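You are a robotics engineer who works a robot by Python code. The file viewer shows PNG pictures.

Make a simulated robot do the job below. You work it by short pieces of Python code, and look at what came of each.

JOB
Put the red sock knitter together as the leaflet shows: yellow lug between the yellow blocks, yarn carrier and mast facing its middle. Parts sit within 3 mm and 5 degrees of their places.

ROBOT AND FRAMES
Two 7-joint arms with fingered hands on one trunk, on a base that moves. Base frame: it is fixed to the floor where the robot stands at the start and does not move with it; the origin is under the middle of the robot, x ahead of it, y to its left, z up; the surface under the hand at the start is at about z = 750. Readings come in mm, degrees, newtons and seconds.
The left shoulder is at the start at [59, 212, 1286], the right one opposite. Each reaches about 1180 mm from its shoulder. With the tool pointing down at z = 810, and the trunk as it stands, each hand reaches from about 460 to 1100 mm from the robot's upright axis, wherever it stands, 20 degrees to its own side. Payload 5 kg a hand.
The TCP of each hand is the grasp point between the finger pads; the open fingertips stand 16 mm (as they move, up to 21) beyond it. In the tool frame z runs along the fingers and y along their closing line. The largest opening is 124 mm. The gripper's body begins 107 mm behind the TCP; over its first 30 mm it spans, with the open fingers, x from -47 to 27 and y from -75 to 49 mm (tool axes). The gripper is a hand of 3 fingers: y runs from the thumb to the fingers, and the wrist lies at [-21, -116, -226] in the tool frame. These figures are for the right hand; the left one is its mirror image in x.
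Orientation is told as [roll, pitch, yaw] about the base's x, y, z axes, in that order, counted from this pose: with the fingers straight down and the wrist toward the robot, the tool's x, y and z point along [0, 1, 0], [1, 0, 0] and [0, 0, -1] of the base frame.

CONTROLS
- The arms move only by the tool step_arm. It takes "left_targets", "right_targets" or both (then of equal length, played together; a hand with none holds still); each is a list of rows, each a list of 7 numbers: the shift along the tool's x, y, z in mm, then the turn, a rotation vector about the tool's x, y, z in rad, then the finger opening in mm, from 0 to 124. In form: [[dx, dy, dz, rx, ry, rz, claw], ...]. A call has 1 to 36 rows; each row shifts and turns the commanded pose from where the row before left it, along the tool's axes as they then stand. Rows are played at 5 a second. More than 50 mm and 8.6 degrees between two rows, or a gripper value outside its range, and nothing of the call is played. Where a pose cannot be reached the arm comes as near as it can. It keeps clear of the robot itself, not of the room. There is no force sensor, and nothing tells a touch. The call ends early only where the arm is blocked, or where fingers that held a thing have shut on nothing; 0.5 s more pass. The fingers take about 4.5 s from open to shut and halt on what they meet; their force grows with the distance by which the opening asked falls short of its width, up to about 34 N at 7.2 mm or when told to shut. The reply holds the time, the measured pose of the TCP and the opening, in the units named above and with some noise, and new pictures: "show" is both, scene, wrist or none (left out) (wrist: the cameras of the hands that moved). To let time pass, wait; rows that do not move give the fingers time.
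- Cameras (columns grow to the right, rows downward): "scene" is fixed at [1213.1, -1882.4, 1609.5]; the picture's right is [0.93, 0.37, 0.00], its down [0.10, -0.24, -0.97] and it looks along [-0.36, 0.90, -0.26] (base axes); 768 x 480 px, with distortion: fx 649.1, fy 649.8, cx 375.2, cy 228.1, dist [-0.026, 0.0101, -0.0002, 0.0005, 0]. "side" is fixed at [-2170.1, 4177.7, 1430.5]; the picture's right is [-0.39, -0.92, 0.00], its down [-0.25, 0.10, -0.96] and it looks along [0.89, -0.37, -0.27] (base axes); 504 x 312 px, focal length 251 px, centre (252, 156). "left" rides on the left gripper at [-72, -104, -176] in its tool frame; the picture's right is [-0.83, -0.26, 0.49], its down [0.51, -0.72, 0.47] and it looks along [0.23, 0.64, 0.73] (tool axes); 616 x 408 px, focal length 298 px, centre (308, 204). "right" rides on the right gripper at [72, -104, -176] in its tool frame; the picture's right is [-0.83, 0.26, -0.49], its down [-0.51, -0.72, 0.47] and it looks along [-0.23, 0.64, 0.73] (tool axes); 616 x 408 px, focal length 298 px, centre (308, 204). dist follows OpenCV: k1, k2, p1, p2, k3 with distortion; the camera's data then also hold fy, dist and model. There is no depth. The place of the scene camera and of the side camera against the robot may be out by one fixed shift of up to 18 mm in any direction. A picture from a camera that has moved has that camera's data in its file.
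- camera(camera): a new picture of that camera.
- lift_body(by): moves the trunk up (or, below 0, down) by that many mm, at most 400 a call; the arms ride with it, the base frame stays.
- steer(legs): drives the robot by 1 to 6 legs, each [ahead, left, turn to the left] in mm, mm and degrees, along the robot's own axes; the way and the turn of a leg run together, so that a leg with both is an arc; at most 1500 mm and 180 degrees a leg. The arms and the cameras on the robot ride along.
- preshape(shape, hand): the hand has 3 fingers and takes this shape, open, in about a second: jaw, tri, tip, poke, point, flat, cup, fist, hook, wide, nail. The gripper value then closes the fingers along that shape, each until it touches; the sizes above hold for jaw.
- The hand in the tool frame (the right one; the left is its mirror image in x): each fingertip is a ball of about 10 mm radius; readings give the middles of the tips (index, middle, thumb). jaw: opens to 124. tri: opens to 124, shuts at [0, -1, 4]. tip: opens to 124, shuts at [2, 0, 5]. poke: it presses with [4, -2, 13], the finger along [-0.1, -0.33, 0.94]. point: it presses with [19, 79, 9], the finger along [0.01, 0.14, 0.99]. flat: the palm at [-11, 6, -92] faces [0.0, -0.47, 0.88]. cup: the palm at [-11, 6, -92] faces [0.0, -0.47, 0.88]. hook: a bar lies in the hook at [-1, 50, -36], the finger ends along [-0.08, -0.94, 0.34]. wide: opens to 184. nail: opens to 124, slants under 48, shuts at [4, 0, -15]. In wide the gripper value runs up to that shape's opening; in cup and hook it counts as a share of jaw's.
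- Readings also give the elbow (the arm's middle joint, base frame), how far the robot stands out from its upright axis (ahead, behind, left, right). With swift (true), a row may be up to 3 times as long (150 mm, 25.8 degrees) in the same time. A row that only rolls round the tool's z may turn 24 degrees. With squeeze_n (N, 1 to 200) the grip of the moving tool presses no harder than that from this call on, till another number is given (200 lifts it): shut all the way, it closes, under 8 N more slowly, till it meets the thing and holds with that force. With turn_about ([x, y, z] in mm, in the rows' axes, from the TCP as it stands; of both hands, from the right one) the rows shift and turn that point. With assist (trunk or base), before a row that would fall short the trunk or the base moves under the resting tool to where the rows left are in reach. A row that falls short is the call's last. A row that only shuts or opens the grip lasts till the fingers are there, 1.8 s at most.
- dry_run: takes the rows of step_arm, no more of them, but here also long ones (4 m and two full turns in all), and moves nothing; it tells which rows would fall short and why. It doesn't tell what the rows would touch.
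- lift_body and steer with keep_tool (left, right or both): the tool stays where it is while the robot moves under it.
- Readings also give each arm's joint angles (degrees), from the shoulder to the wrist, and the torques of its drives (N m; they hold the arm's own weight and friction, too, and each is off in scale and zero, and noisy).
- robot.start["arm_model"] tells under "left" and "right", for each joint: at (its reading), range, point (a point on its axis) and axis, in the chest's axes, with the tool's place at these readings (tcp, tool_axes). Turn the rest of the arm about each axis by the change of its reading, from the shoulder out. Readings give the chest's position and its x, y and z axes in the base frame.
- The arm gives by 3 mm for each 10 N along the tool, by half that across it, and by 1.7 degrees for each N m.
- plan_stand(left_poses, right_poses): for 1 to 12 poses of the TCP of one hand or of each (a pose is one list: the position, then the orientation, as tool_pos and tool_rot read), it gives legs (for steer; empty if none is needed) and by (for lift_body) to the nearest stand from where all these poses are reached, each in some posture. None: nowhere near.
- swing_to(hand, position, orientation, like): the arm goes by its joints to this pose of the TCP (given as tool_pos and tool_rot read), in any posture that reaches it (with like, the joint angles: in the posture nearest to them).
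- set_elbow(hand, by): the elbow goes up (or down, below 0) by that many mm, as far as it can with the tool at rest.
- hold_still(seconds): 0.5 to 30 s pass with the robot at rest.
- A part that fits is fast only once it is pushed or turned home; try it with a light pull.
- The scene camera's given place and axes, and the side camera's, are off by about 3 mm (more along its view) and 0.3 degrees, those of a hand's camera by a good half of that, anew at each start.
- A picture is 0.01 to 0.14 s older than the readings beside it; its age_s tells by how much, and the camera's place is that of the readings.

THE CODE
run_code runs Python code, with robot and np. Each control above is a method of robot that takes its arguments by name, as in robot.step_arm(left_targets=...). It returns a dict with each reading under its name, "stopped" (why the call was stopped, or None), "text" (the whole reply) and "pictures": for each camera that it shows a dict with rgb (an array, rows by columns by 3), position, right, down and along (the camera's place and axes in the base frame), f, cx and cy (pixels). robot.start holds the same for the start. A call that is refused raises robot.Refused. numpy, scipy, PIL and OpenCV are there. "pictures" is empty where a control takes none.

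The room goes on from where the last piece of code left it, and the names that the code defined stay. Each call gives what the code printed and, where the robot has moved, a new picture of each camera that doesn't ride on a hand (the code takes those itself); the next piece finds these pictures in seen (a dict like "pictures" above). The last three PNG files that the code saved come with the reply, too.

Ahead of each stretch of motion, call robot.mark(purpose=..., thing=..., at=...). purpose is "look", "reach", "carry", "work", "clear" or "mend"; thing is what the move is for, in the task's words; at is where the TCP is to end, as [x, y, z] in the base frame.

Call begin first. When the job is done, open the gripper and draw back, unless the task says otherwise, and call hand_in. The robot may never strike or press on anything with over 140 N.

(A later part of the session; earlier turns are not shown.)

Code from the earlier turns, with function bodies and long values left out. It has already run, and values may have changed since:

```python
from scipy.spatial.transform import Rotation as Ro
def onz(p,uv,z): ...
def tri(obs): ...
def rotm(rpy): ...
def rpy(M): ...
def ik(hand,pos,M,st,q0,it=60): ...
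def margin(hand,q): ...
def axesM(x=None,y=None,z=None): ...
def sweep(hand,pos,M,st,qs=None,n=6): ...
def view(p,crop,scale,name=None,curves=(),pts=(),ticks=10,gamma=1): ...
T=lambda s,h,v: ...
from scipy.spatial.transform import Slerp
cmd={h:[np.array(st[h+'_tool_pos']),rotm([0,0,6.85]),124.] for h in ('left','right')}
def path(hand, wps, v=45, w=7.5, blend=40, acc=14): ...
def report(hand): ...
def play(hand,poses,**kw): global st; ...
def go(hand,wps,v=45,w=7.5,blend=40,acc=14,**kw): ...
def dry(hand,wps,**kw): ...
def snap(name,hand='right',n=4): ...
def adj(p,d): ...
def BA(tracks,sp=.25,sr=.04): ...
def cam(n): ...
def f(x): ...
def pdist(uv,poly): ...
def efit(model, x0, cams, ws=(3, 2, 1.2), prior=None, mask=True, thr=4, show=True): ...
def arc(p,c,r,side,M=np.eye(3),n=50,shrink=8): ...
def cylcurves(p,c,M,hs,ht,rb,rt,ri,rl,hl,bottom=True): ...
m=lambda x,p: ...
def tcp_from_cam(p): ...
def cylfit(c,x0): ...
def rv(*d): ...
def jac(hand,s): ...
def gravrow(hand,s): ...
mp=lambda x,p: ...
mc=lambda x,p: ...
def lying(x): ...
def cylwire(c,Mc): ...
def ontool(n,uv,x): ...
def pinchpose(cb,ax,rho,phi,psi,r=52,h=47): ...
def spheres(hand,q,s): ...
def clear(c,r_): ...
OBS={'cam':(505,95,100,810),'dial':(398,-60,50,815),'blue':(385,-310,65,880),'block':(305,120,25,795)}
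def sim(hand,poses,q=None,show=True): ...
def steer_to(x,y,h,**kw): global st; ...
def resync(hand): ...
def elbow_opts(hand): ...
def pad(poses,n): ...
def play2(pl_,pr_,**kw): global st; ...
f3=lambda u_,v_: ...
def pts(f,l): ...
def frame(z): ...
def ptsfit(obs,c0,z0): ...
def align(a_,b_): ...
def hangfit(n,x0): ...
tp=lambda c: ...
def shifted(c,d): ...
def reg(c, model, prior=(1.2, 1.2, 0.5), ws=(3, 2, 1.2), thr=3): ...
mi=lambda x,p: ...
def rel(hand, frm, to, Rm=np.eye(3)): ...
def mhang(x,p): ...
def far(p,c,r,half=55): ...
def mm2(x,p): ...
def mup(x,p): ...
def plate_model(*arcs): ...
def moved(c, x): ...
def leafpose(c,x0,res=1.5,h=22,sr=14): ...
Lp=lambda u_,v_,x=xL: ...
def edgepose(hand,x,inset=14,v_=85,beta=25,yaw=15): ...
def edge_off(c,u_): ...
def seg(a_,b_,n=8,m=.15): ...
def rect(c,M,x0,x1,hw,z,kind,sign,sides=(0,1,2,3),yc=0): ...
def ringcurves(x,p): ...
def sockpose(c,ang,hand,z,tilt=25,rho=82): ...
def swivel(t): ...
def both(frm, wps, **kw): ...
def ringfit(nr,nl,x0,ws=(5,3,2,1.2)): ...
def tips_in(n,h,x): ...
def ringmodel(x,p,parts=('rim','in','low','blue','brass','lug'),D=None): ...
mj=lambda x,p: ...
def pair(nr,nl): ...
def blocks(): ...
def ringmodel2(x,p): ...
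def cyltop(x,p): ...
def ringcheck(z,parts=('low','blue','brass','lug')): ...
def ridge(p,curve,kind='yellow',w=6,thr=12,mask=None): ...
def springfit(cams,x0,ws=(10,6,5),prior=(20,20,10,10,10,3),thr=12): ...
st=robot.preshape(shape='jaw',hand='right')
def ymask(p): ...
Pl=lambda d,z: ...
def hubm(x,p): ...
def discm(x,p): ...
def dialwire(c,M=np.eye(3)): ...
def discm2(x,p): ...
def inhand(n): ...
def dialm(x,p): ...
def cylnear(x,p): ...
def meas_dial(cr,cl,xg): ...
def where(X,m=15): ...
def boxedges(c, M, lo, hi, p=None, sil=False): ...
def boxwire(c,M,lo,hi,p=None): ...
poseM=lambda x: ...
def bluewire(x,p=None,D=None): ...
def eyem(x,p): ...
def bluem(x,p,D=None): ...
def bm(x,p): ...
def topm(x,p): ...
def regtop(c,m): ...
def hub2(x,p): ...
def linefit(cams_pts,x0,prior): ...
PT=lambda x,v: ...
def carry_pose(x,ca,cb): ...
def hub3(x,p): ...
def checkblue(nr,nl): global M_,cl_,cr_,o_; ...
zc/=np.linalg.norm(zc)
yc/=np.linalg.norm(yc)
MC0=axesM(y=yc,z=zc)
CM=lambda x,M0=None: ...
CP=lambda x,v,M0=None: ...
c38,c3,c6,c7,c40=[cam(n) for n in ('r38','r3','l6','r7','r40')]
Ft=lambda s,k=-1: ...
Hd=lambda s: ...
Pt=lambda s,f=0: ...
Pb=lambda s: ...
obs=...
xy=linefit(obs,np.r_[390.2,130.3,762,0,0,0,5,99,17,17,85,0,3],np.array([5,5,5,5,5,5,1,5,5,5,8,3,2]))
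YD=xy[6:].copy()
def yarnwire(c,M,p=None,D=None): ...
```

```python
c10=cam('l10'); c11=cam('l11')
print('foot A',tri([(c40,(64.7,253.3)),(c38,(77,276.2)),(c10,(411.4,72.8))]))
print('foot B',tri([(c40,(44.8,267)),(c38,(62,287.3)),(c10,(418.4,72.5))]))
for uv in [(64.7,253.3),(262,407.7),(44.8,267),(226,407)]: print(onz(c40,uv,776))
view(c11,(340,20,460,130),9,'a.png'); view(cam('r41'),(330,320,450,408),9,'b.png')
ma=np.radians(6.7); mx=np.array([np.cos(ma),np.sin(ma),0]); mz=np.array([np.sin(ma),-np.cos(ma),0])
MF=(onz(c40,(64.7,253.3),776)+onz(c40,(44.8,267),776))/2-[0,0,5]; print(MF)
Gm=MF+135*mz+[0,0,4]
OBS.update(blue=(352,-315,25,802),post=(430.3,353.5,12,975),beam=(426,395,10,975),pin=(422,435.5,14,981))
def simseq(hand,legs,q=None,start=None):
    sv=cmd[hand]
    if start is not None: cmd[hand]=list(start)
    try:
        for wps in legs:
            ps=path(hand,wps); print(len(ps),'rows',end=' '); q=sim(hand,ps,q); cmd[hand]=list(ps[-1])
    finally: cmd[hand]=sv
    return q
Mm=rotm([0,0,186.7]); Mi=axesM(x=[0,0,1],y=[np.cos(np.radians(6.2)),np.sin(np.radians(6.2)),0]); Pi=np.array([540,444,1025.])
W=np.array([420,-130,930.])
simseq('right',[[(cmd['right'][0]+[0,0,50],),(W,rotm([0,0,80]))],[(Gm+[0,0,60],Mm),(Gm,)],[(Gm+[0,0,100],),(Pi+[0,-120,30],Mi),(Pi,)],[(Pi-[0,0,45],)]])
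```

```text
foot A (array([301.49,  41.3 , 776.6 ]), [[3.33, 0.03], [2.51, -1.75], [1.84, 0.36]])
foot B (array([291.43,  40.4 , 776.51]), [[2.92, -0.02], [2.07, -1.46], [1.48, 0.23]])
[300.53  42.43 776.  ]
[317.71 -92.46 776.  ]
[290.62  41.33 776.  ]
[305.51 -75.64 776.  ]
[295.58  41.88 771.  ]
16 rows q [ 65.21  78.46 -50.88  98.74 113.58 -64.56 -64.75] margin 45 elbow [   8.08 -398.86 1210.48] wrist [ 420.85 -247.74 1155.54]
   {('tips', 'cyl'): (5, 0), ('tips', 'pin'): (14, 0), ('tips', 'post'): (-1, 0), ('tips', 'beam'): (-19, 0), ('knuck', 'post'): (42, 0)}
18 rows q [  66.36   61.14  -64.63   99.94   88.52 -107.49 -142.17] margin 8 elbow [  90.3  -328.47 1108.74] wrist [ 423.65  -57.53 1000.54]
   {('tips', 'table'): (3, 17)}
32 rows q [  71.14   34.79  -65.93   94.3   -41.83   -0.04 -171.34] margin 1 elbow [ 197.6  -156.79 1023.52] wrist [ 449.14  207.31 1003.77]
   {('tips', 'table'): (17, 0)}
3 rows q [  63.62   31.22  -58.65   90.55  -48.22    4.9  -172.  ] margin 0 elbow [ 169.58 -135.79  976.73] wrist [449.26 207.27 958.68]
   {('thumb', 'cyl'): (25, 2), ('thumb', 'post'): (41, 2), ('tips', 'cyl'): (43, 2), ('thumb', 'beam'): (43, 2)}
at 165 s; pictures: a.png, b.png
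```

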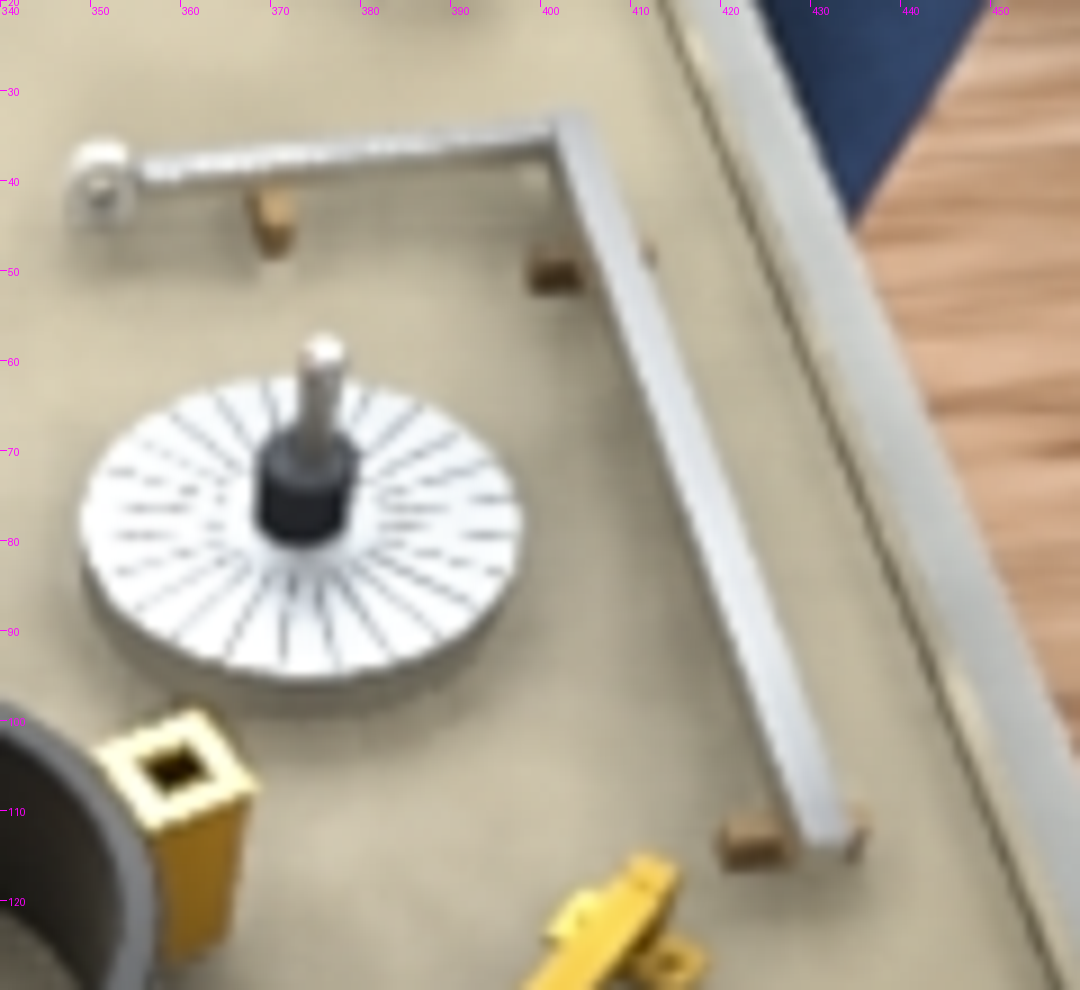

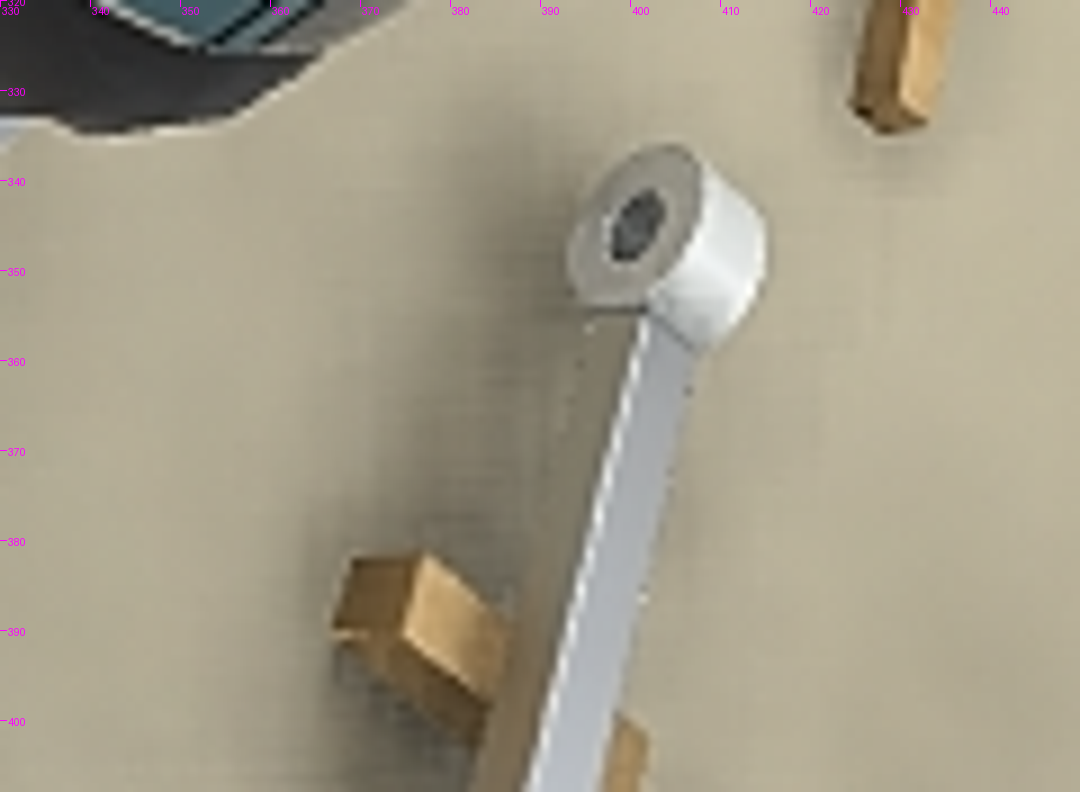

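```python
def showsols(hand,P,M,n=10,step=3,zmin=900):
    s=sweep(hand,P,M,st,n=n); s=[a for a in s if a[2][2]>zmin and a[0]>3]
    seen_=[]
    for a in sorted(s,key=lambda a:(a[1][5]>0,a[2][2])):
        if all(np.abs(a[1]-b).max()>18 for b in seen_): seen_.append(a[1]); print('  ',round(a[0]),a[1].round(),a[2].round())
Mi2=axesM(x=[0,0,-1],y=-Mi[:,1])
print('ins1'); showsols('right',Pi-[0,0,30],Mi)
print('grasp1'); showsols('right',Gm,Mm)
print('ins2'); showsols('right',Pi-[0,0,30],Mi2)
print('grasp2'); showsols('right',Gm,rotm([0,0,6.7]))
```

```text
ins1
   45 [ 52.  22. -38.  92.  88. -20.  39.] [119. -80. 908.]
   52 [ 63.  31. -56.  92. 107.  -6.  32.] [ 166. -134.  972.]
   30 [ 66.  33. -61.  92. 134.  -3.   9.] [ 179. -144.  992.]
   4 [ 67.  33. -63.  92. 160.  -2. -16.] [ 185. -147. 1000.]
   11 [  69.   34.  -66.   92. -153.   -2.  -62.] [ 191. -151. 1011.]
   37 [  71.   34.  -69.   92. -127.   -3.  -86.] [ 197. -154. 1020.]
   52 [  76.   36.  -77.   92. -102.   -8. -107.] [ 215. -161. 1051.]
   48 [  92.   36.  -99.   92.  -86.  -22. -111.] [ 259. -158. 1137.]
   23 [ 109.   31. -124.   92.  -76.  -37. -106.] [ 299. -118. 1235.]
   31 [  52.   22.  -38.   92.  -93.   20. -141.] [118. -79. 907.]
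   24 [  63.   31.  -56.   92.  -73.    6. -148.] [ 166. -133.  971.]
   4 [ 67.  33. -63.  92. -24.   2. 168.] [ 184. -147.  999.]
   29 [ 68.  33. -65.  92.   2.   2. 143.] [ 188. -149. 1005.]
   52 [ 69.  34. -66.  92.  27.   2. 118.] [ 191. -151. 1011.]
   52 [ 71.  34. -69.  92.  53.   4.  93.] [ 197. -154. 1021.]
   52 [ 77.  36. -77.  92.  79.   8.  72.] [ 216. -161. 1053.]
   47 [  92.   36. -100.   92.   94.   22.   69.] [ 260. -158. 1139.]
   23 [ 109.   31. -124.   92.  104.   38.   74.] [ 300. -116. 1237.]
grasp1
   7 [  65.   61.  -63.  100.   88. -108. -142.] [  88. -327. 1104.]
   17 [  85.   63.  -89.  100.   96.  -98. -143.] [ 121. -332. 1171.]
   27 [ 105.   61. -116.  100.  104.  -88. -144.] [ 156. -320. 1236.]
   8 [ -58.  126.   40.  100.  114.  -76. -148.] [ 196. -286. 1305.]
   5 [ 122.   53. -142.  100.  114.  -76. -149.] [ 199. -282. 1309.]
   8 [ -48.  139.   18.  100.  129.  -63. -157.] [ 246. -210. 1377.]
   6 [ 63.  60. -60. 100. -93. 109.  38.] [  85. -326. 1096.]
   16 [ 83.  63. -87. 100. -85.  99.  38.] [ 117. -332. 1164.]
   26 [ 103.   61. -113.  100.  -77.   89.   36.] [ 152. -322. 1229.]
   8 [ 121.   55. -139.  100.  -67.   77.   32.] [ 194. -288. 1301.]
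ins2
   7 [ 107.   10. -129.   40. -157. -100.  150.] [ 327.   53. 1216.]
   5 [ 79.   5. -33.  40. -60. 110.   0.] [ 266.   75. 1045.]
   12 [ 85.  11. -58.  40. -38. 103.  -6.] [ 286.   39. 1081.]
   16 [ 93.  14. -84.  40. -16.  99. -14.] [ 305.   24. 1130.]
   17 [ 101.   13. -109.   40.    6.   98.  -23.] [ 320.   32. 1180.]
   12 [ 108.    8. -135.   40.   29.  101.  -32.] [ 328.   61. 1225.]
grasp2
   18 [  1.  39.  11. 126.  31. -67.  16.] [-215. -268.  932.]
   18 [ -3.  61.   0. 126.  30. -55.  39.] [-164. -374. 1060.]
   18 [  4.  78. -17. 126.  24. -46.  61.] [ -93. -414. 1170.]
   18 [ 26.  84. -42. 126.  20. -43.  71.] [ -60. -417. 1213.]
   18 [ 50.  86. -68. 126.  18. -42.  75.] [ -46. -417. 1230.]
   18 [ 75.  86. -94. 126.  17. -42.  77.] [ -36. -416. 1241.]
   18 [ 100.   85. -120.  126.   16.  -41.   81.] [ -25. -414. 1253.]
   4 [-37. 137.  -9. 126. 160.  43. -27.] [ 206. -243. 1428.]
at 165 s; pictures: none, as the robot has not moved
```

```python
def trace(hand,start,wps,q,every=3,**kw):
    sv=cmd[hand]; cmd[hand]=list(start); ps=path(hand,wps,**kw); cmd[hand]=sv; q=np.array(q,float); q,e,pts=ik(hand,start[0],start[1],st,q); mm=99; ms=0
    for i,(p,M,c) in enumerate(ps):
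        qn,e,pts=ik(hand,p,M,st,q); ms=max(ms,np.abs(qn-q).max()); q=qn; mm=min(mm,margin(hand,q))
        if every and (i%every==0 or i==len(ps)-1): print(i,q.round(),pts[3].round(),round(e,3))
    print('rows',len(ps),'min margin',round(mm),'max step',round(ms)); return q
for q0 in ([85,63,-89,100,96,-98,-143],[105,61,-116,100,104,-88,-144]):
    trace('right',[Gm,Mm,0],[(Gm+[0,0,60],),(Pi+[0,-120,30],Mi),(Pi,),(Pi-[0,0,45],)],q0,every=4)
# left: carrier
CY=CM(xy); CF=np.array([390.7,131.3,762.])
Mg=axesM(x=-CY[:,2],z=CY[:,0]); Gy=CF+CY@[-3.7,0,77]; print(Gy,rpy(Mg))
e6=np.array([np.cos(np.radians(6.2)),np.sin(np.radians(6.2)),0])
My=axesM(x=[0,0,-1],y=e6); Py=np.array([413.4,516,895+77])-3.7*My[:,2]; print(Py,rpy(My))
OBS['block']=(305,120,22,792)
q=simseq('left',[[((350,520,1030),),((330,250,1010),),(Gy-60*Mg[:,2],Mg),(Gy,)],[(Gy+[0,0,60],),((300,380,1050),),(Py+[-20,30,40],My),(Py,)],[(Py-[0,0,40],)]])
```

```text
0 [  86.   64.  -89.  101.   96.  -99. -142.] [ 119. -335. 1176.] 0.001
4 [  91.   65.  -87.  114.   88.  -99. -143.] [ 117. -342. 1201.] 0.0
8 [  92.   65.  -87.  125.   68.  -92. -150.] [ 123. -339. 1206.] 0.0
12 [  92.   65.  -89.  132.   46.  -81. -158.] [ 123. -339. 1203.] 0.0
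16 [  90.   65.  -91.  132.   23.  -64. -167.] [ 119. -340. 1194.] 0.0
20 [  87.   63.  -90.  125.    1.  -40. -171.] [ 127. -330. 1176.] 0.0
24 [  77.   55.  -76.  110.  -28.  -12. -167.] [ 147. -291. 1117.] 0.0
28 [  70.   38.  -64.   96.  -42.    2. -170.] [ 185. -184. 1029.] 0.0
31 [  64.   31.  -59.   91.  -48.    5. -172.] [ 170. -136.  977.] 0.001
rows 32 min margin 0 max step 9
0 [ 106.   62. -116.  101.  104.  -89. -144.] [ 152. -324. 1241.] 0.001
4 [ 113.   64. -114.  114.   94.  -88. -143.] [ 143. -333. 1271.] 0.0
8 [ 115.   63. -113.  125.   73.  -82. -146.] [ 147. -330. 1282.] 0.0
12 [ 115.   63. -115.  132.   48.  -73. -151.] [ 149. -328. 1279.] 0.0
16 [ 112.   63. -116.  132.   22.  -59. -156.] [ 149. -328. 1266.] 0.0
20 [ 106.   61. -113.  125.   -7.  -40. -156.] [ 158. -318. 1243.] 0.0
24 [  91.   56.  -94.  110.  -49.  -17. -140.] [ 172. -291. 1173.] 0.001
28 [  67.   37.  -59.   96.  -74.    5. -141.] [ 174. -176. 1009.] 0.0
31 [  59.   28.  -51.   91.  -74.   10. -151.] [ 149. -118.  948.] 0.0
rows 32 min margin 11 max step 26
[345.33  70.89 777.31] [ -8.7    0.82 -37.08]
[413.   519.68 972.  ] [-90.    0.    6.2]
20 rows q [ 106.23    8.88 -119.54  102.19   36.25  -40.13   83.37] margin 27 elbow [ 264.35  569.35 1213.94] wrist [288.57 182.83 998.66]
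   {('knuck', 'pin'): (41, 6), ('tips', 'block'): (19, 18), ('tips', 'table'): (5, 19), ('thumb', 'block'): (26, 19)}
26 rows q [ 39.77  57.36 -36.69 101.88 162.57 -25.4  -18.33] margin 1 elbow [-139.61  870.54 1030.27] wrist [273.51 731.39 950.7 ]
   {('tips', 'table'): (19, 0), ('tips', 'block'): (19, 0), ('thumb', 'block'): (40, 0), ('tips', 'cyl'): (11, 25)}
3 rows q [ 37.91  54.37 -36.25  98.07 162.17 -27.97 -21.43] margin 2 elbow [-140.77  855.45 1007.72] wrist [273.4  731.33 910.69]
   {('tips', 'cyl'): (3, 2), ('tips', 'camring'): (19, 2), ('knuck', 'camring'): (29, 2)}
at 165 s; pictures: none, as the robot has not moved
```

```python
print(st['left_joint angles'])
print('grasp'); showsols('left',Gy,Mg)
print('ins'); showsols('left',Py-[0,0,20],My)
q=trace('left',cmd['left'],[((350,520,1030),),((330,250,1010),),(Gy-60*Mg[:,2],Mg),(Gy,)],st['left_joint angles'])
q=trace('left',[Gy,Mg,0],[(Gy+[0,0,60],),((300,380,1050),),(Py+[-20,30,40],My),(Py,)],q)
```

```text
[105.8, 72.8, -105.0, 107.7, 117.8, -18.8, 16.1]
grasp
   34 [ 58.  11. -65. 102.  28. -70.  30.] [ 77. 560. 904.]
   39 [ 76.  16. -85. 102.  35. -60.  48.] [ 165.  608. 1006.]
   37 [  94.   14. -106.  102.   37.  -48.   68.] [ 233.  603. 1127.]
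   23 [ 110.    6. -124.  102.   35.  -37.   90.] [ 272.  551. 1245.]
   9 [ 122.   -4. -138.  102.   25.  -29.  116.] [ 278.  473. 1334.]
ins
   44 [ 27.  37.  -9. 100. 120. -41.  11.] [-168.  759.  905.]
   21 [ 32.  49. -24. 100. 143. -30.  -5.] [-157.  830.  972.]
   7 [  60.   64.  -68.  100. -157.  -27.  -52.] [ -96.  902. 1106.]
   25 [  77.   66.  -90.  100. -139.  -31.  -66.] [ -66.  910. 1153.]
   33 [  96.   64. -114.  100. -125.  -38.  -76.] [ -28.  909. 1202.]
   9 [ 113.   58. -138.  100. -111.  -48.  -84.] [  24.  893. 1260.]
   5 [ 36.  53. -31. 100. -27.  28. 167.] [-148.  850.  998.]
   24 [ 45.  60. -46. 100.  -3.  26. 148.] [-126.  880. 1050.]
   41 [ 57.  64. -64. 100.  19.  27. 131.] [-101.  899. 1097.]
   44 [ 74.  66. -85. 100.  37.  31. 116.] [ -72.  909. 1144.]
   38 [  92.   65. -109.  100.   53.   36.  106.] [ -36.  910. 1192.]
   13 [ 110.   60. -134.  100.   67.   45.   98.] [  12.  898. 1248.]
0 [ 108.   73. -106.  109.  115.  -18.   19.] [ -85.  934. 1260.] 0.0
3 [ 120.   76. -114.  123.   87.  -19.   53.] [-105.  939. 1290.] 0.0
6 [ 112.   65. -106.  131.   46.  -26.   98.] [ -22.  914. 1271.] 0.0
9 [103.  50. -99. 132.  30. -41. 115.] [  82.  852. 1224.] 0.0
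12 [ 106.   36. -106.  124.   32.  -42.  103.] [ 173.  767. 1231.] 0.0
15 [ 111.   19. -114.  113.   38.  -42.   89.] [ 244.  649. 1254.] 0.0
18 [ 108.    9. -119.  103.   38.  -40.   83.] [ 265.  572. 1225.] 0.0
19 [ 106.    9. -120.  102.   36.  -40.   83.] [ 264.  569. 1214.] 0.001
rows 20 min margin 11 max step 17
0 [ 108.    9. -119.  103.   37.  -40.   83.] [ 266.  571. 1225.] 0.001
3 [ 116.   16. -119.  113.   43.  -41.   81.] [ 253.  629. 1298.] 0.0
6 [ 127.   30. -122.  124.   50.  -37.   75.] [ 194.  730. 1373.] 0.0
9 [ 142.   43. -130.  131.   66.  -30.   59.] [  95.  811. 1448.] 0.0
12 [ 147.   55. -137.  128.   88.  -20.   38.] [  14.  873. 1431.] 0.0
15 [ 129.   67. -124.  122.  122.  -17.    7.] [ -45.  921. 1327.] 0.0
18 [ 98.  73. -97. 115. 158. -19. -22.] [ -91.  934. 1239.] 0.0
21 [ 50.  69. -47. 109. 164. -24. -20.] [-141.  916. 1122.] 0.001
24 [ 39.  59. -36. 103. 163. -26. -18.] [-145.  877. 1039.] 0.0
25 [ 40.  57. -37. 102. 163. -25. -18.] [-140.  871. 1030.] 0.0
rows 26 min margin 0 max step 20
at 165 s; pictures: none, as the robot has not moved
```

```python
def slerpM(A,B,t): return Slerp([0,1],Ro.from_matrix([A,B]))([t]).as_matrix()[0]
def extM(A,B,t): return Ro.from_rotvec(t*Ro.from_matrix(B@A.T).as_rotvec()).as_matrix()@A
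qg=[106,9,-120,102,36,-40,83]
for t1,t2 in [(.5,.9),(.7,1),(1,1),(.7,1.1)]:
  for yw in (0,20):
    print(t1,t2,yw,end=' '); q=trace('left',[Gy,Mg,0],[(Gy+[0,0,40],),((335,220,960),rv(0,0,yw*.7)@extM(Mg,My,t1)),((340,440,1085),rv(0,0,yw)@extM(Mg,My,t2)),(Py+[-10,20,70],My),(Py,)],qg,every=0); print('   ',q.round())
print()
for q0 in ([66,61,-64,100,88,-107,-142],[85,63,-89,100,96,-98,-143]):
  for t1 in (.2,.5,.8,1):
   for yw in (-20,0,20):
    print(t1,yw,end=' '); q=trace('right',[Gm,Mm,0],[(Gm+[0,0,60],),((440,130,1000),rv(0,0,yw)@extM(Mm,Mi,t1)),(Pi+[0,-60,25],Mi),(Pi,),(Pi-[0,0,45],)],q0,every=0); print('   ',q.round())
```

```text
0.5 0.9 0 rows 20 min margin 19 max step 7
    [ 77.  67. -87. 102.  39.  30. 117.]
0.5 0.9 20 rows 21 min margin 0 max step 15
    [ 37.  55. -32. 102. -25.  26. 167.]
0.7 1 0 rows 22 min margin 19 max step 6
    [ 58.  65. -63. 102.  18.  25. 133.]
0.7 1 20 rows 23 min margin 0 max step 15
    [ 37.  55. -32. 102. -25.  26. 168.]
1 1 0 rows 26 min margin 19 max step 8
    [ 53.  64. -57. 102.  11.  25. 138.]
1 1 20 rows 27 min margin 9 max step 14
    [ 41.  58. -38. 102. -15.  25. 160.]
0.7 1.1 0 rows 22 min margin 19 max step 9
    [ 54.  64. -58. 102.  12.  25. 137.]
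0.7 1.1 20 rows 24 min margin 0 max step 13
    [ 37.  55. -32. 102. -25.  26. 168.]

0.2 -20 rows 34 min margin 0 max step 9
    [  64.   31.  -59.   91.  -48.    5. -172.]
0.2 0 rows 32 min margin 0 max step 10
    [  64.   31.  -59.   91.  -48.    5. -172.]
0.2 20 rows 31 min margin 0 max step 13
    [  63.   31.  -58.   91.  -52.    5. -168.]
0.5 -20 rows 31 min margin 0 max step 9
    [  64.   31.  -59.   91.  -48.    5. -172.]
0.5 0 rows 30 min margin 0 max step 9
    [  64.   31.  -59.   91.  -48.    5. -172.]
0.5 20 rows 31 min margin 0 max step 21
    [  59.   29.  -51.   91.  -73.    9. -152.]
0.8 -20 rows 31 min margin 0 max step 9
    [  64.   31.  -59.   91.  -48.    5. -172.]
0.8 0 rows 32 min margin 0 max step 8
    [  64.   31.  -59.   91.  -48.    5. -172.]
0.8 20 rows 34 min margin 0 max step 24
    [  64.   31.  -59.   91.  -48.    5. -172.]
1 -20 rows 35 min margin 4 max step 14
    [  58.   28.  -49.   91.  -77.   11. -150.]
1 0 rows 37 min margin 0 max step 24
    [  51.   21.  -37.   91.  -90.   20. -145.]
1 20 rows 35 min margin 0 max step 9
    [ 65.  32. -61.  91. 150.  -4.  -9.]
0.2 -20 rows 34 min margin 11 max step 15
    [  60.   29.  -53.   91.  -68.    8. -155.]
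0.2 0 rows 32 min margin 0 max step 10
    [  64.   31.  -59.   91.  -48.    5. -172.]
0.2 20 rows 31 min margin 0 max step 13
    [  63.   31.  -58.   91.  -52.    5. -168.]
0.5 -20 rows 31 min margin 11 max step 14
    [  60.   29.  -53.   91.  -70.    8. -154.]
0.5 0 rows 30 min margin 0 max step 9
    [  64.   31.  -59.   91.  -48.    5. -172.]
0.5 20 rows 31 min margin 0 max step 19
    [  59.   29.  -51.   91.  -73.    9. -152.]
0.8 -20 rows 31 min margin 5 max step 16
    [  58.   28.  -50.   91.  -76.   11. -150.]
0.8 0 rows 32 min margin 2 max step 9
    [  63.   31.  -58.   91.  -52.    5. -169.]
0.8 20 rows 34 min margin 0 max step 21
    [  64.   31.  -59.   91.  -48.    5. -172.]
1 -20 rows 35 min margin 5 max step 13
    [  85.   36.  -91.   91.  -93.  -17. -109.]
1 0 rows 37 min margin 5 max step 28
    [  70.   34.  -69.   91. -134.   -5.  -81.]
1 20 rows 35 min margin 0 max step 9
    [ 65.  32. -61.  91. 150.  -4.  -9.]
at 165 s; pictures: none, as the robot has not moved
```

```python
p0,M0,_=cmd['right']
W=np.array([405,-125,905.]); MW=rotm([0,0,80])
robot.mark(purpose='clear',thing='blue arm',at=W.tolist())
play('right',[(p0+[0,0,3],M0,0),(p0+[0,0,3],M0,28)])
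wps=[(p0+[0,0,55],None,32),((425,260,1020),rotm([0,0,22]),36),(W,MW,36)]
sim('right',path('right',wps,blend=25))
go('right',wps,blend=25)
cr,cl=pair('r54','l42')
view(cr,(0,0,616,408),2,'b.png',ticks=50,curves=yarnwire(CF,CY,cr))
view(cl,(300,150,616,408),3.5,'c.png',ticks=20)
```

```text
right t 166.8 stopped None pos [428.  385.7 968.2] err [-1.5  -0.82  0.52] rot [0.3, -1.1, 4.7] roterr [ 0.01 -0.01 -0.05] w 28.4
   tips [[8.7, 23.6, 4.4], [-15.6, 23.9, 5.4], [0.2, -24.5, 3.5]] q [79.4, 23.5, -65.1, 114.8, 26.6, -101.2, 71.5] elbow [255.1, -62.5, 1048.2] tau [52.06, -1.99, 12.91, 10.87, -1.11, 0.32, 0.25]
q [ 60.73  79.11 -49.55 100.52 113.07 -61.51 -65.34] margin 43 elbow [  -0.48 -401.45 1207.65] wrist [ 405.85 -242.73 1130.54]
   {('tips', 'cyl'): (8, 0), ('tips', 'pin'): (14, 0), ('tips', 'post'): (0, 0), ('tips', 'beam'): (-16, 0), ('knuck', 'post'): (45, 0)}
right t 170.6 stopped None pos [ 405.2 -126.3  906.5] err [ 0.2 -1.3  1.5] rot [0.1, 0.0, 80.1] roterr [0.02 0.1  0.1 ] w 34.0
   tips [[9.5, 26.8, 5.5], [-16.5, 27.0, 5.3], [1.0, -28.7, 3.0]] q [58.0, 78.5, -46.0, 100.2, 112.5, -62.8, -65.2] elbow [-2.7, -402.3, 1199.7] tau [30.82, 24.88, 15.74, 5.29, 1.45, 0.0, 0.16]
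at 171 s; pictures: scene, side, b.png, c.png
```

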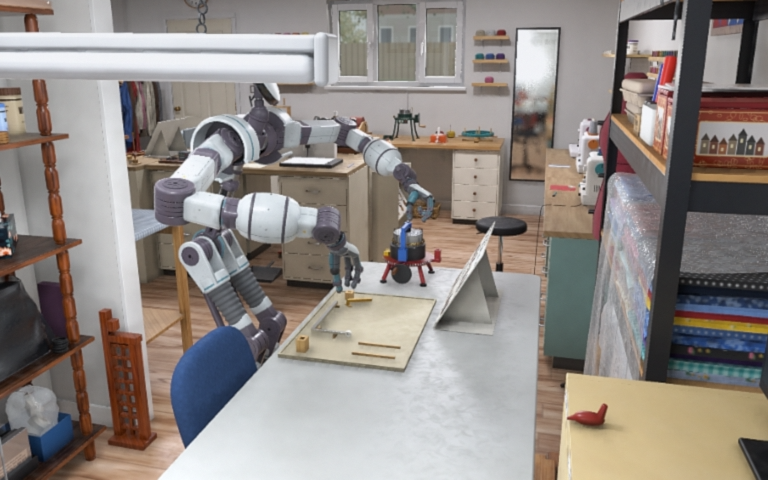

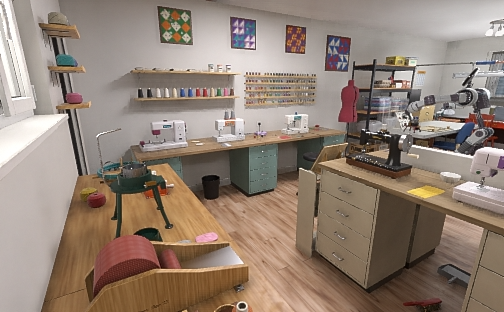

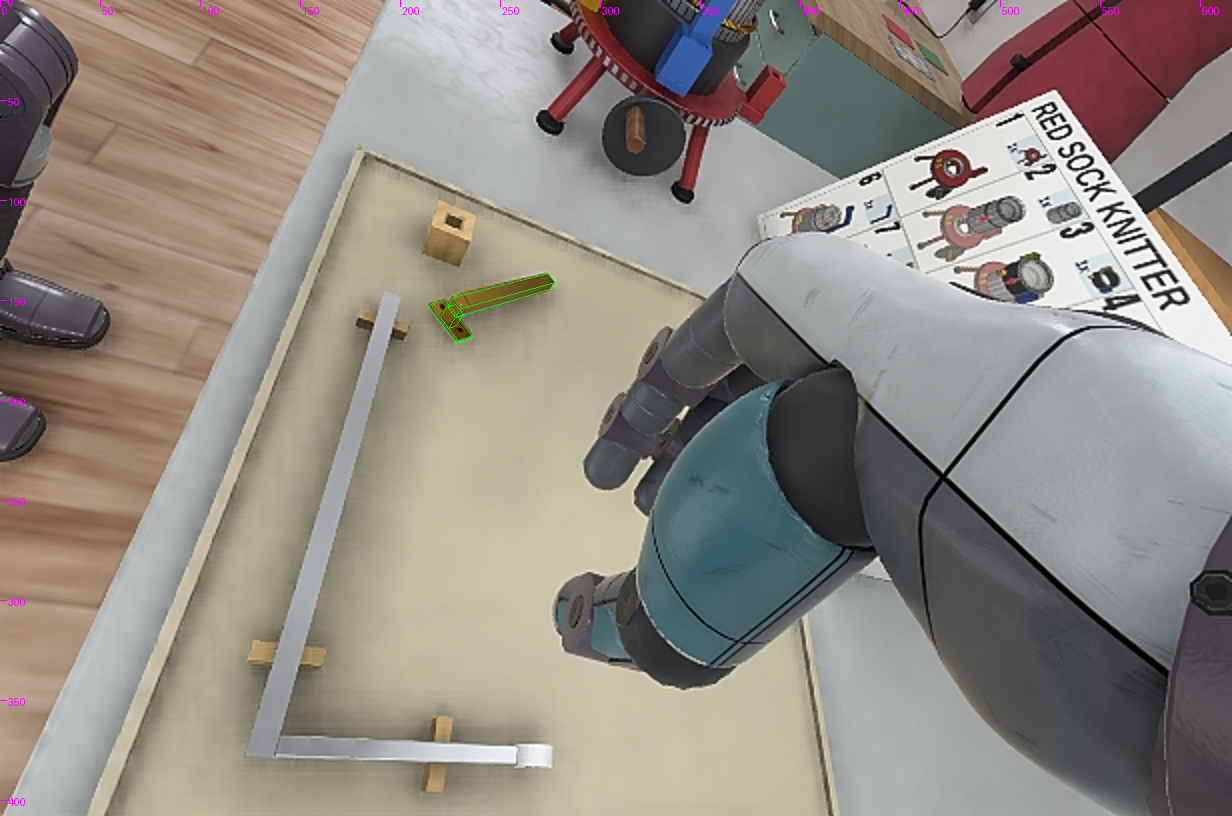

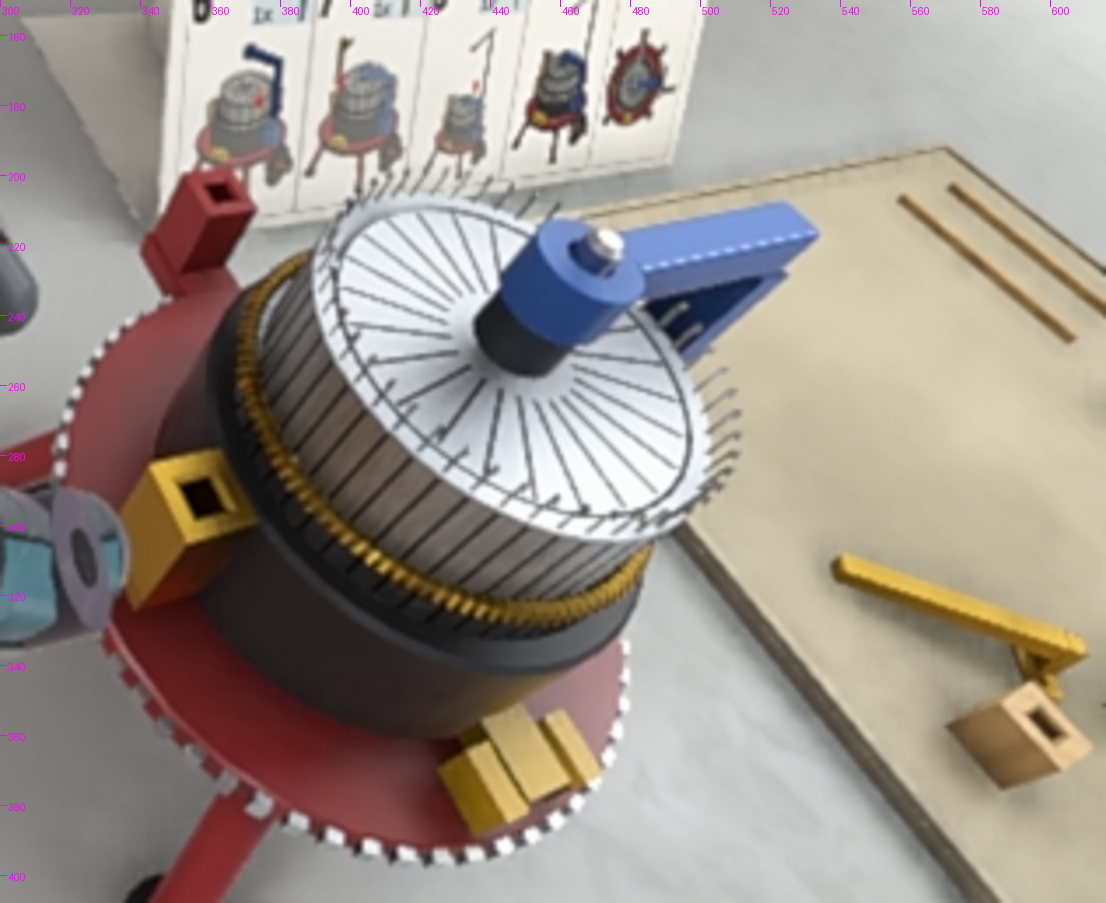

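```python
view(cr,(175,85,295,180),9,'a.png'); view(c38,(0,140,70,230),9,'b.png')
print([onz(c38,uv,758) for uv in [(54.5,199.5),(17,222)]])
for z in (786,790,794): print(z,[onz(c38,uv,z) for uv in [(51,180.5),(9.5,204),(18,155)]])
```

```text
[array([324.73, 106.87, 758.  ]), array([298.35, 102.84, 758.  ])]
786 [array([325.44, 106.26, 786.  ]), array([299.01, 101.9 , 786.  ]), array([321.45, 133.03, 786.  ])]
790 [array([324.51, 103.94, 790.  ]), array([298.53,  99.65, 790.  ]), array([320.59, 130.26, 790.  ])]
794 [array([323.59, 101.61, 794.  ]), array([298.06,  97.4 , 794.  ]), array([319.74, 127.48, 794.  ])]
at 171 s; pictures: a.png, b.png
```

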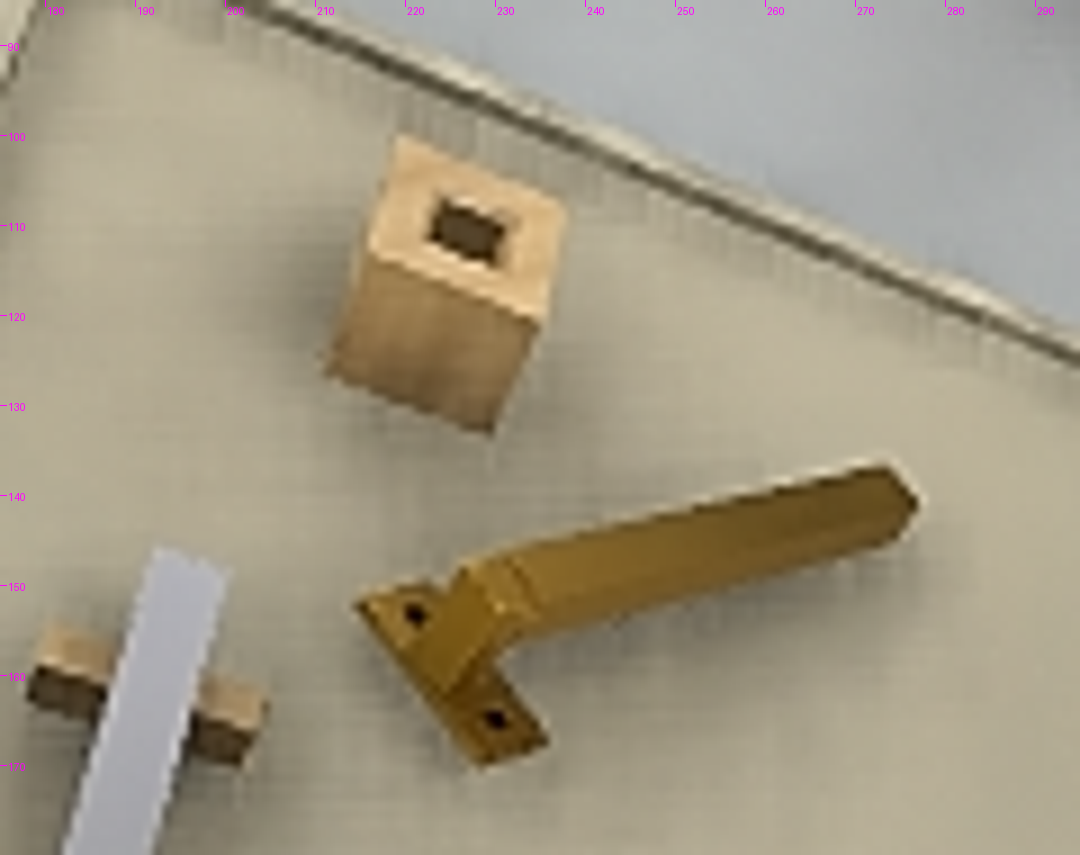

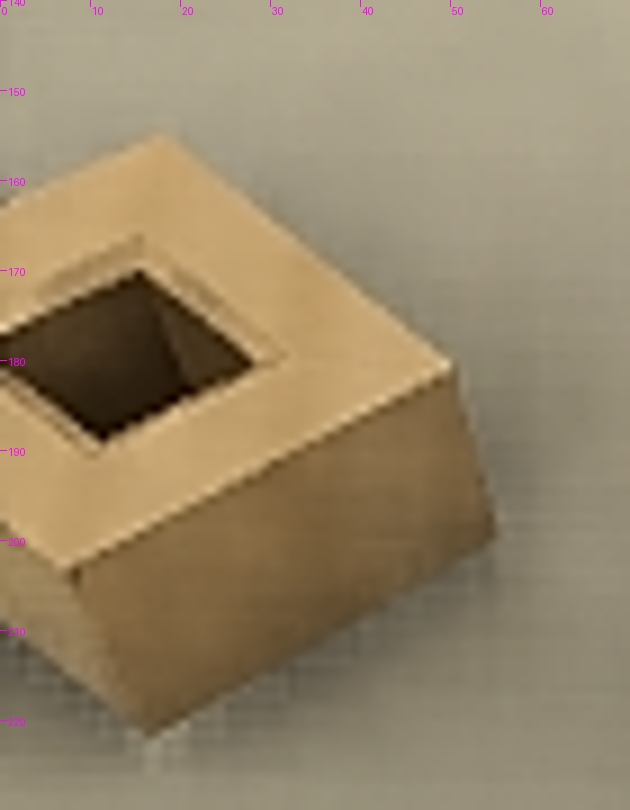

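```python
Gy=CF+CY@[-3.7,0,81.5]; print(Gy)
robot.mark(purpose='reach',thing='yarn carrier',at=Gy.round().tolist())
st=robot.preshape(shape='jaw',hand='left'); print(st['left_width'],st['left_shape']); cmd['left'][2]=min(124,float(st['left_width']))
wps=[((345,520,1035),None,95),((325,260,1015),slerpM(cmd['left'][1],Mg,.3),55),(Gy-75*Mg[:,2],Mg,26),(Gy-38*Mg[:,2],Mg,24)]
ps=path('left',wps); print(len(ps)); sim('left',ps); trace('left',cmd['left'],wps,st['left_joint angles'],every=0); dry('left',wps)
```

```text
[342.65  67.33 777.99]
116.3 jaw
18
q [ 107.85   10.51 -116.36  104.92   40.15  -42.53   80.08] margin 31 elbow [ 264.05  581.9  1229.23] wrist [ 289.81  183.54 1036.91]
   {('tips', 'block'): (26, 17), ('tips', 'table'): (44, 17)}
rows 18 min margin 12 max step 13
18 every row is in reach
left fingertips at the last pose, as now bent (base frame): [[393.0, 25.0, 811.0], [412.0, 41.0, 807.0], [288.0, 115.0, 815.0]]
at 172 s; pictures: scene, side
```

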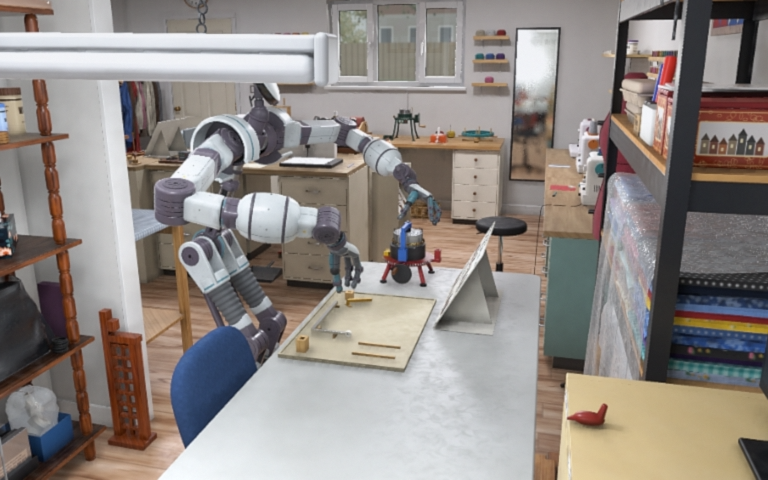

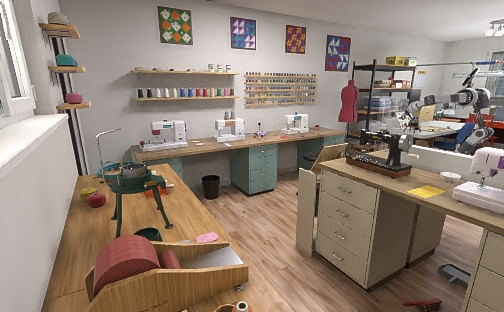

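```python
wps=[((340,525,1048),None,95),((322,260,1025),slerpM(cmd['left'][1],Mg,.3),55),(Gy-75*Mg[:,2],Mg,26),(Gy-38*Mg[:,2],Mg,23)]
go('left',wps,v=42)
cr,cl=pair('r55','l43')
view(cl,(200,180,420,400),5,'a.png',curves=yarnwire(CF,CY,cl))
view(cr,(170,40,330,190),7,'b.png',curves=yarnwire(CF,CY,cr),pts=T(st,'left',st['left_fingertips']))
```

```text
left t 178.7 stopped None pos [344.6  72.6 817. ] err [-1.95  1.    1.45] rot [-8.9, 0.9, -37.0] roterr [-0.11  0.18  0.08] w 36.4
   tips [[-7.8, 42.0, 5.2], [15.5, 21.1, 5.0], [0.3, -23.3, 4.2]] q [106.8, 11.2, -115.0, 105.2, 40.5, -43.5, 78.6] elbow [262.3, 587.9, 1223.1] tau [38.17, -3.78, 19.8, 2.0, -0.52, 0.93, 0.09]
at 179 s; pictures: scene, side, a.png, b.png
```

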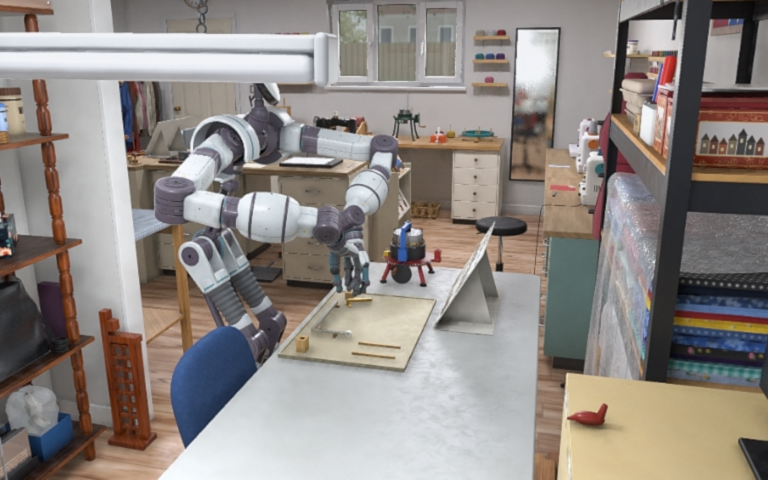

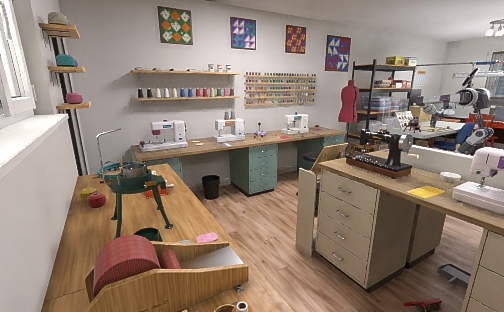

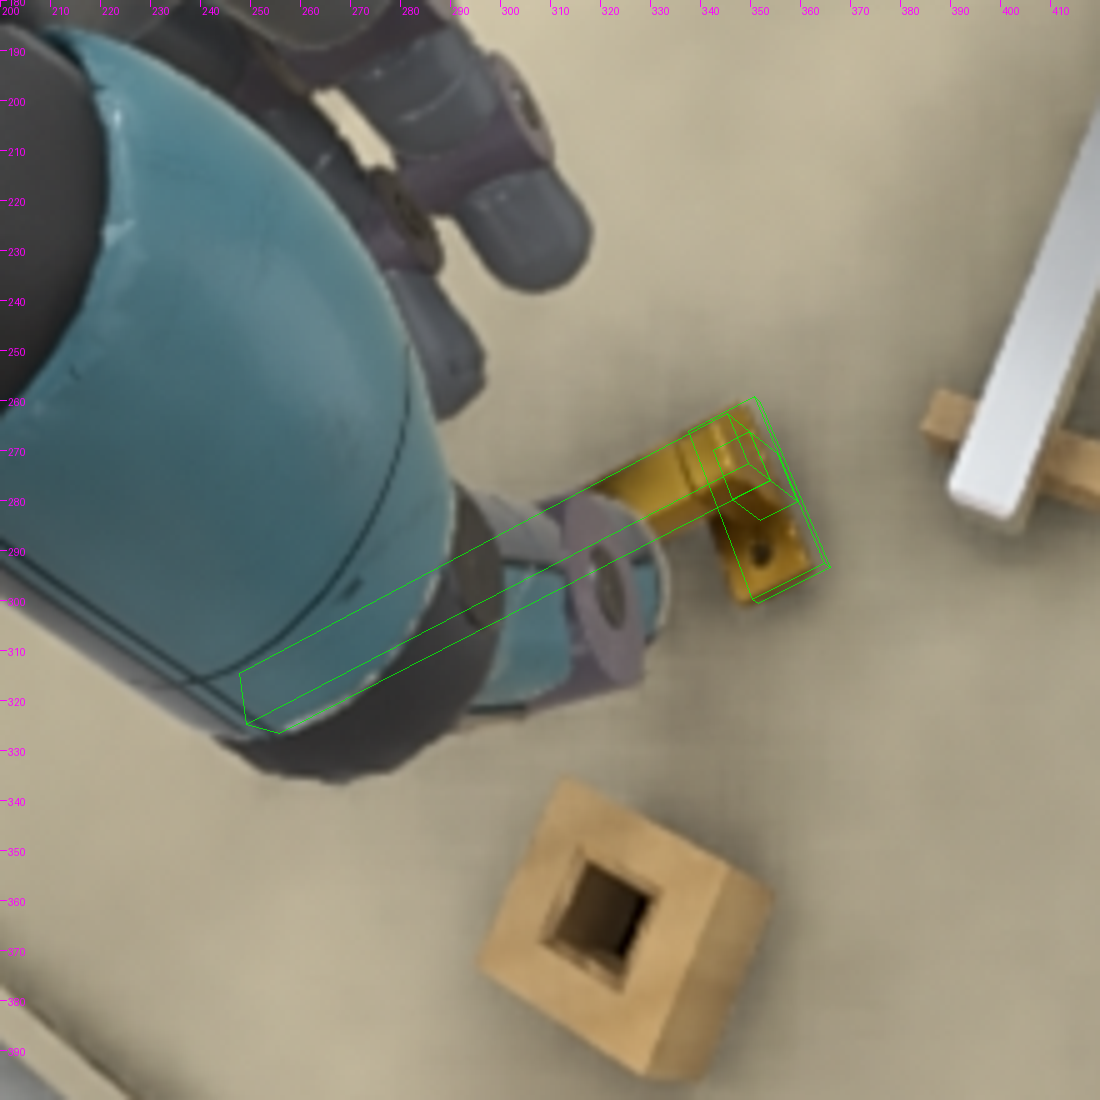

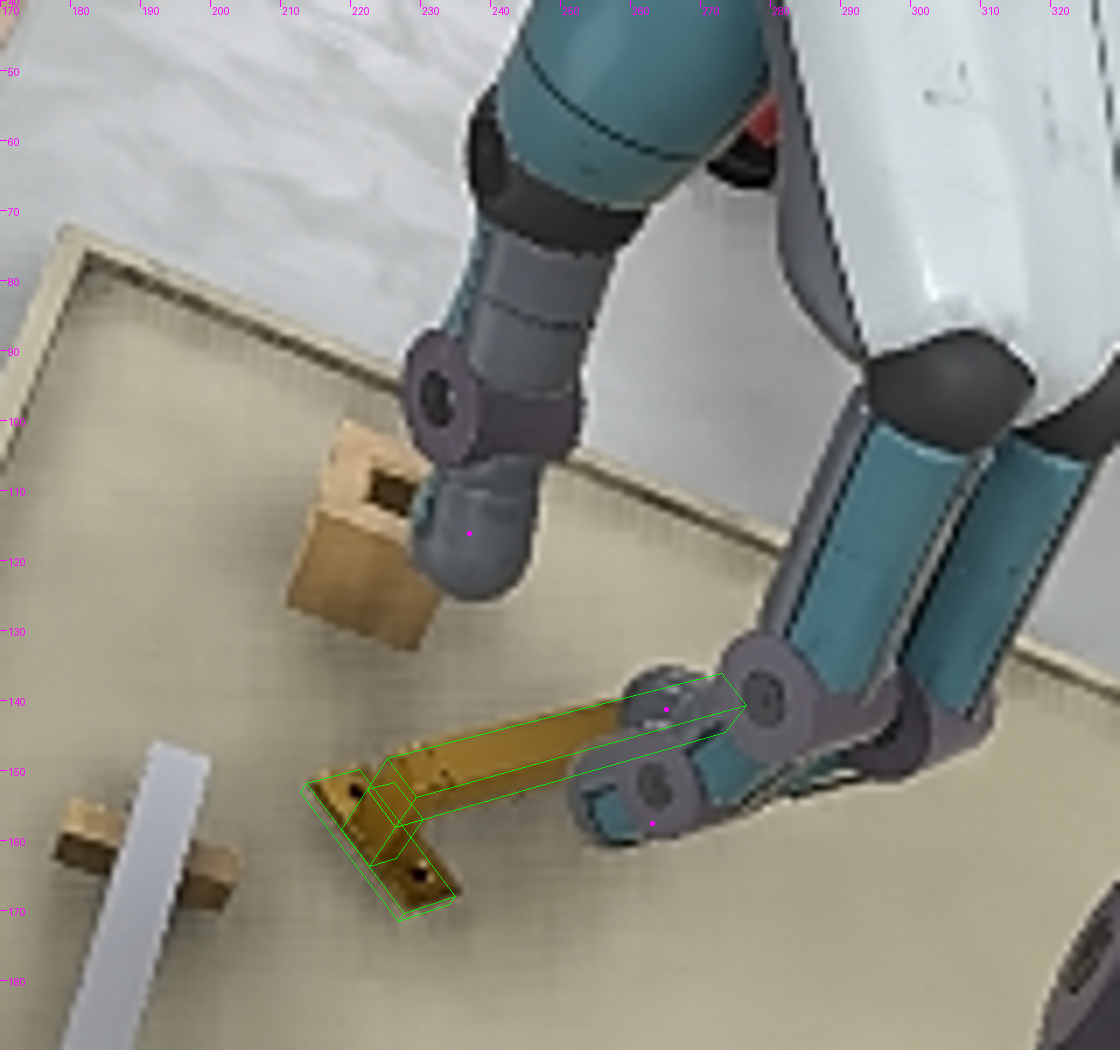

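```python
print(st['text'][:400])
r=robot.camera(camera='left'); print(r['text'][:900])
snap('l43','left'); cl=cam('l43'); view(cl,(200,180,420,400),4,'a.png',curves=yarnwire(CF,CY,cl))
```

```text
t: 178.7
left_tool_pos: [344.6, 72.6, 817.0]
left_tool_rot: [-8.9, 0.9, -37.0]
left_width: 36.4
left_shape: jaw
left_fingertips: [[-7.8, 42.0, 5.2], [15.5, 21.1, 5.0], [0.3, -23.3, 4.2]]
left_joint angles: [106.8, 11.2, -115.0, 105.2, 40.5, -43.5, 78.6]
left_joint torques: [38.17, -3.78, 19.8, 2.0, -0.52, 0.93, 0.09]
left_elbow: [262.3, 587.9, 1223.1]
right_tool_pos: [406.5, -126.9, 907.1]
right_t
taken
at 179 s; pictures: a.png
```

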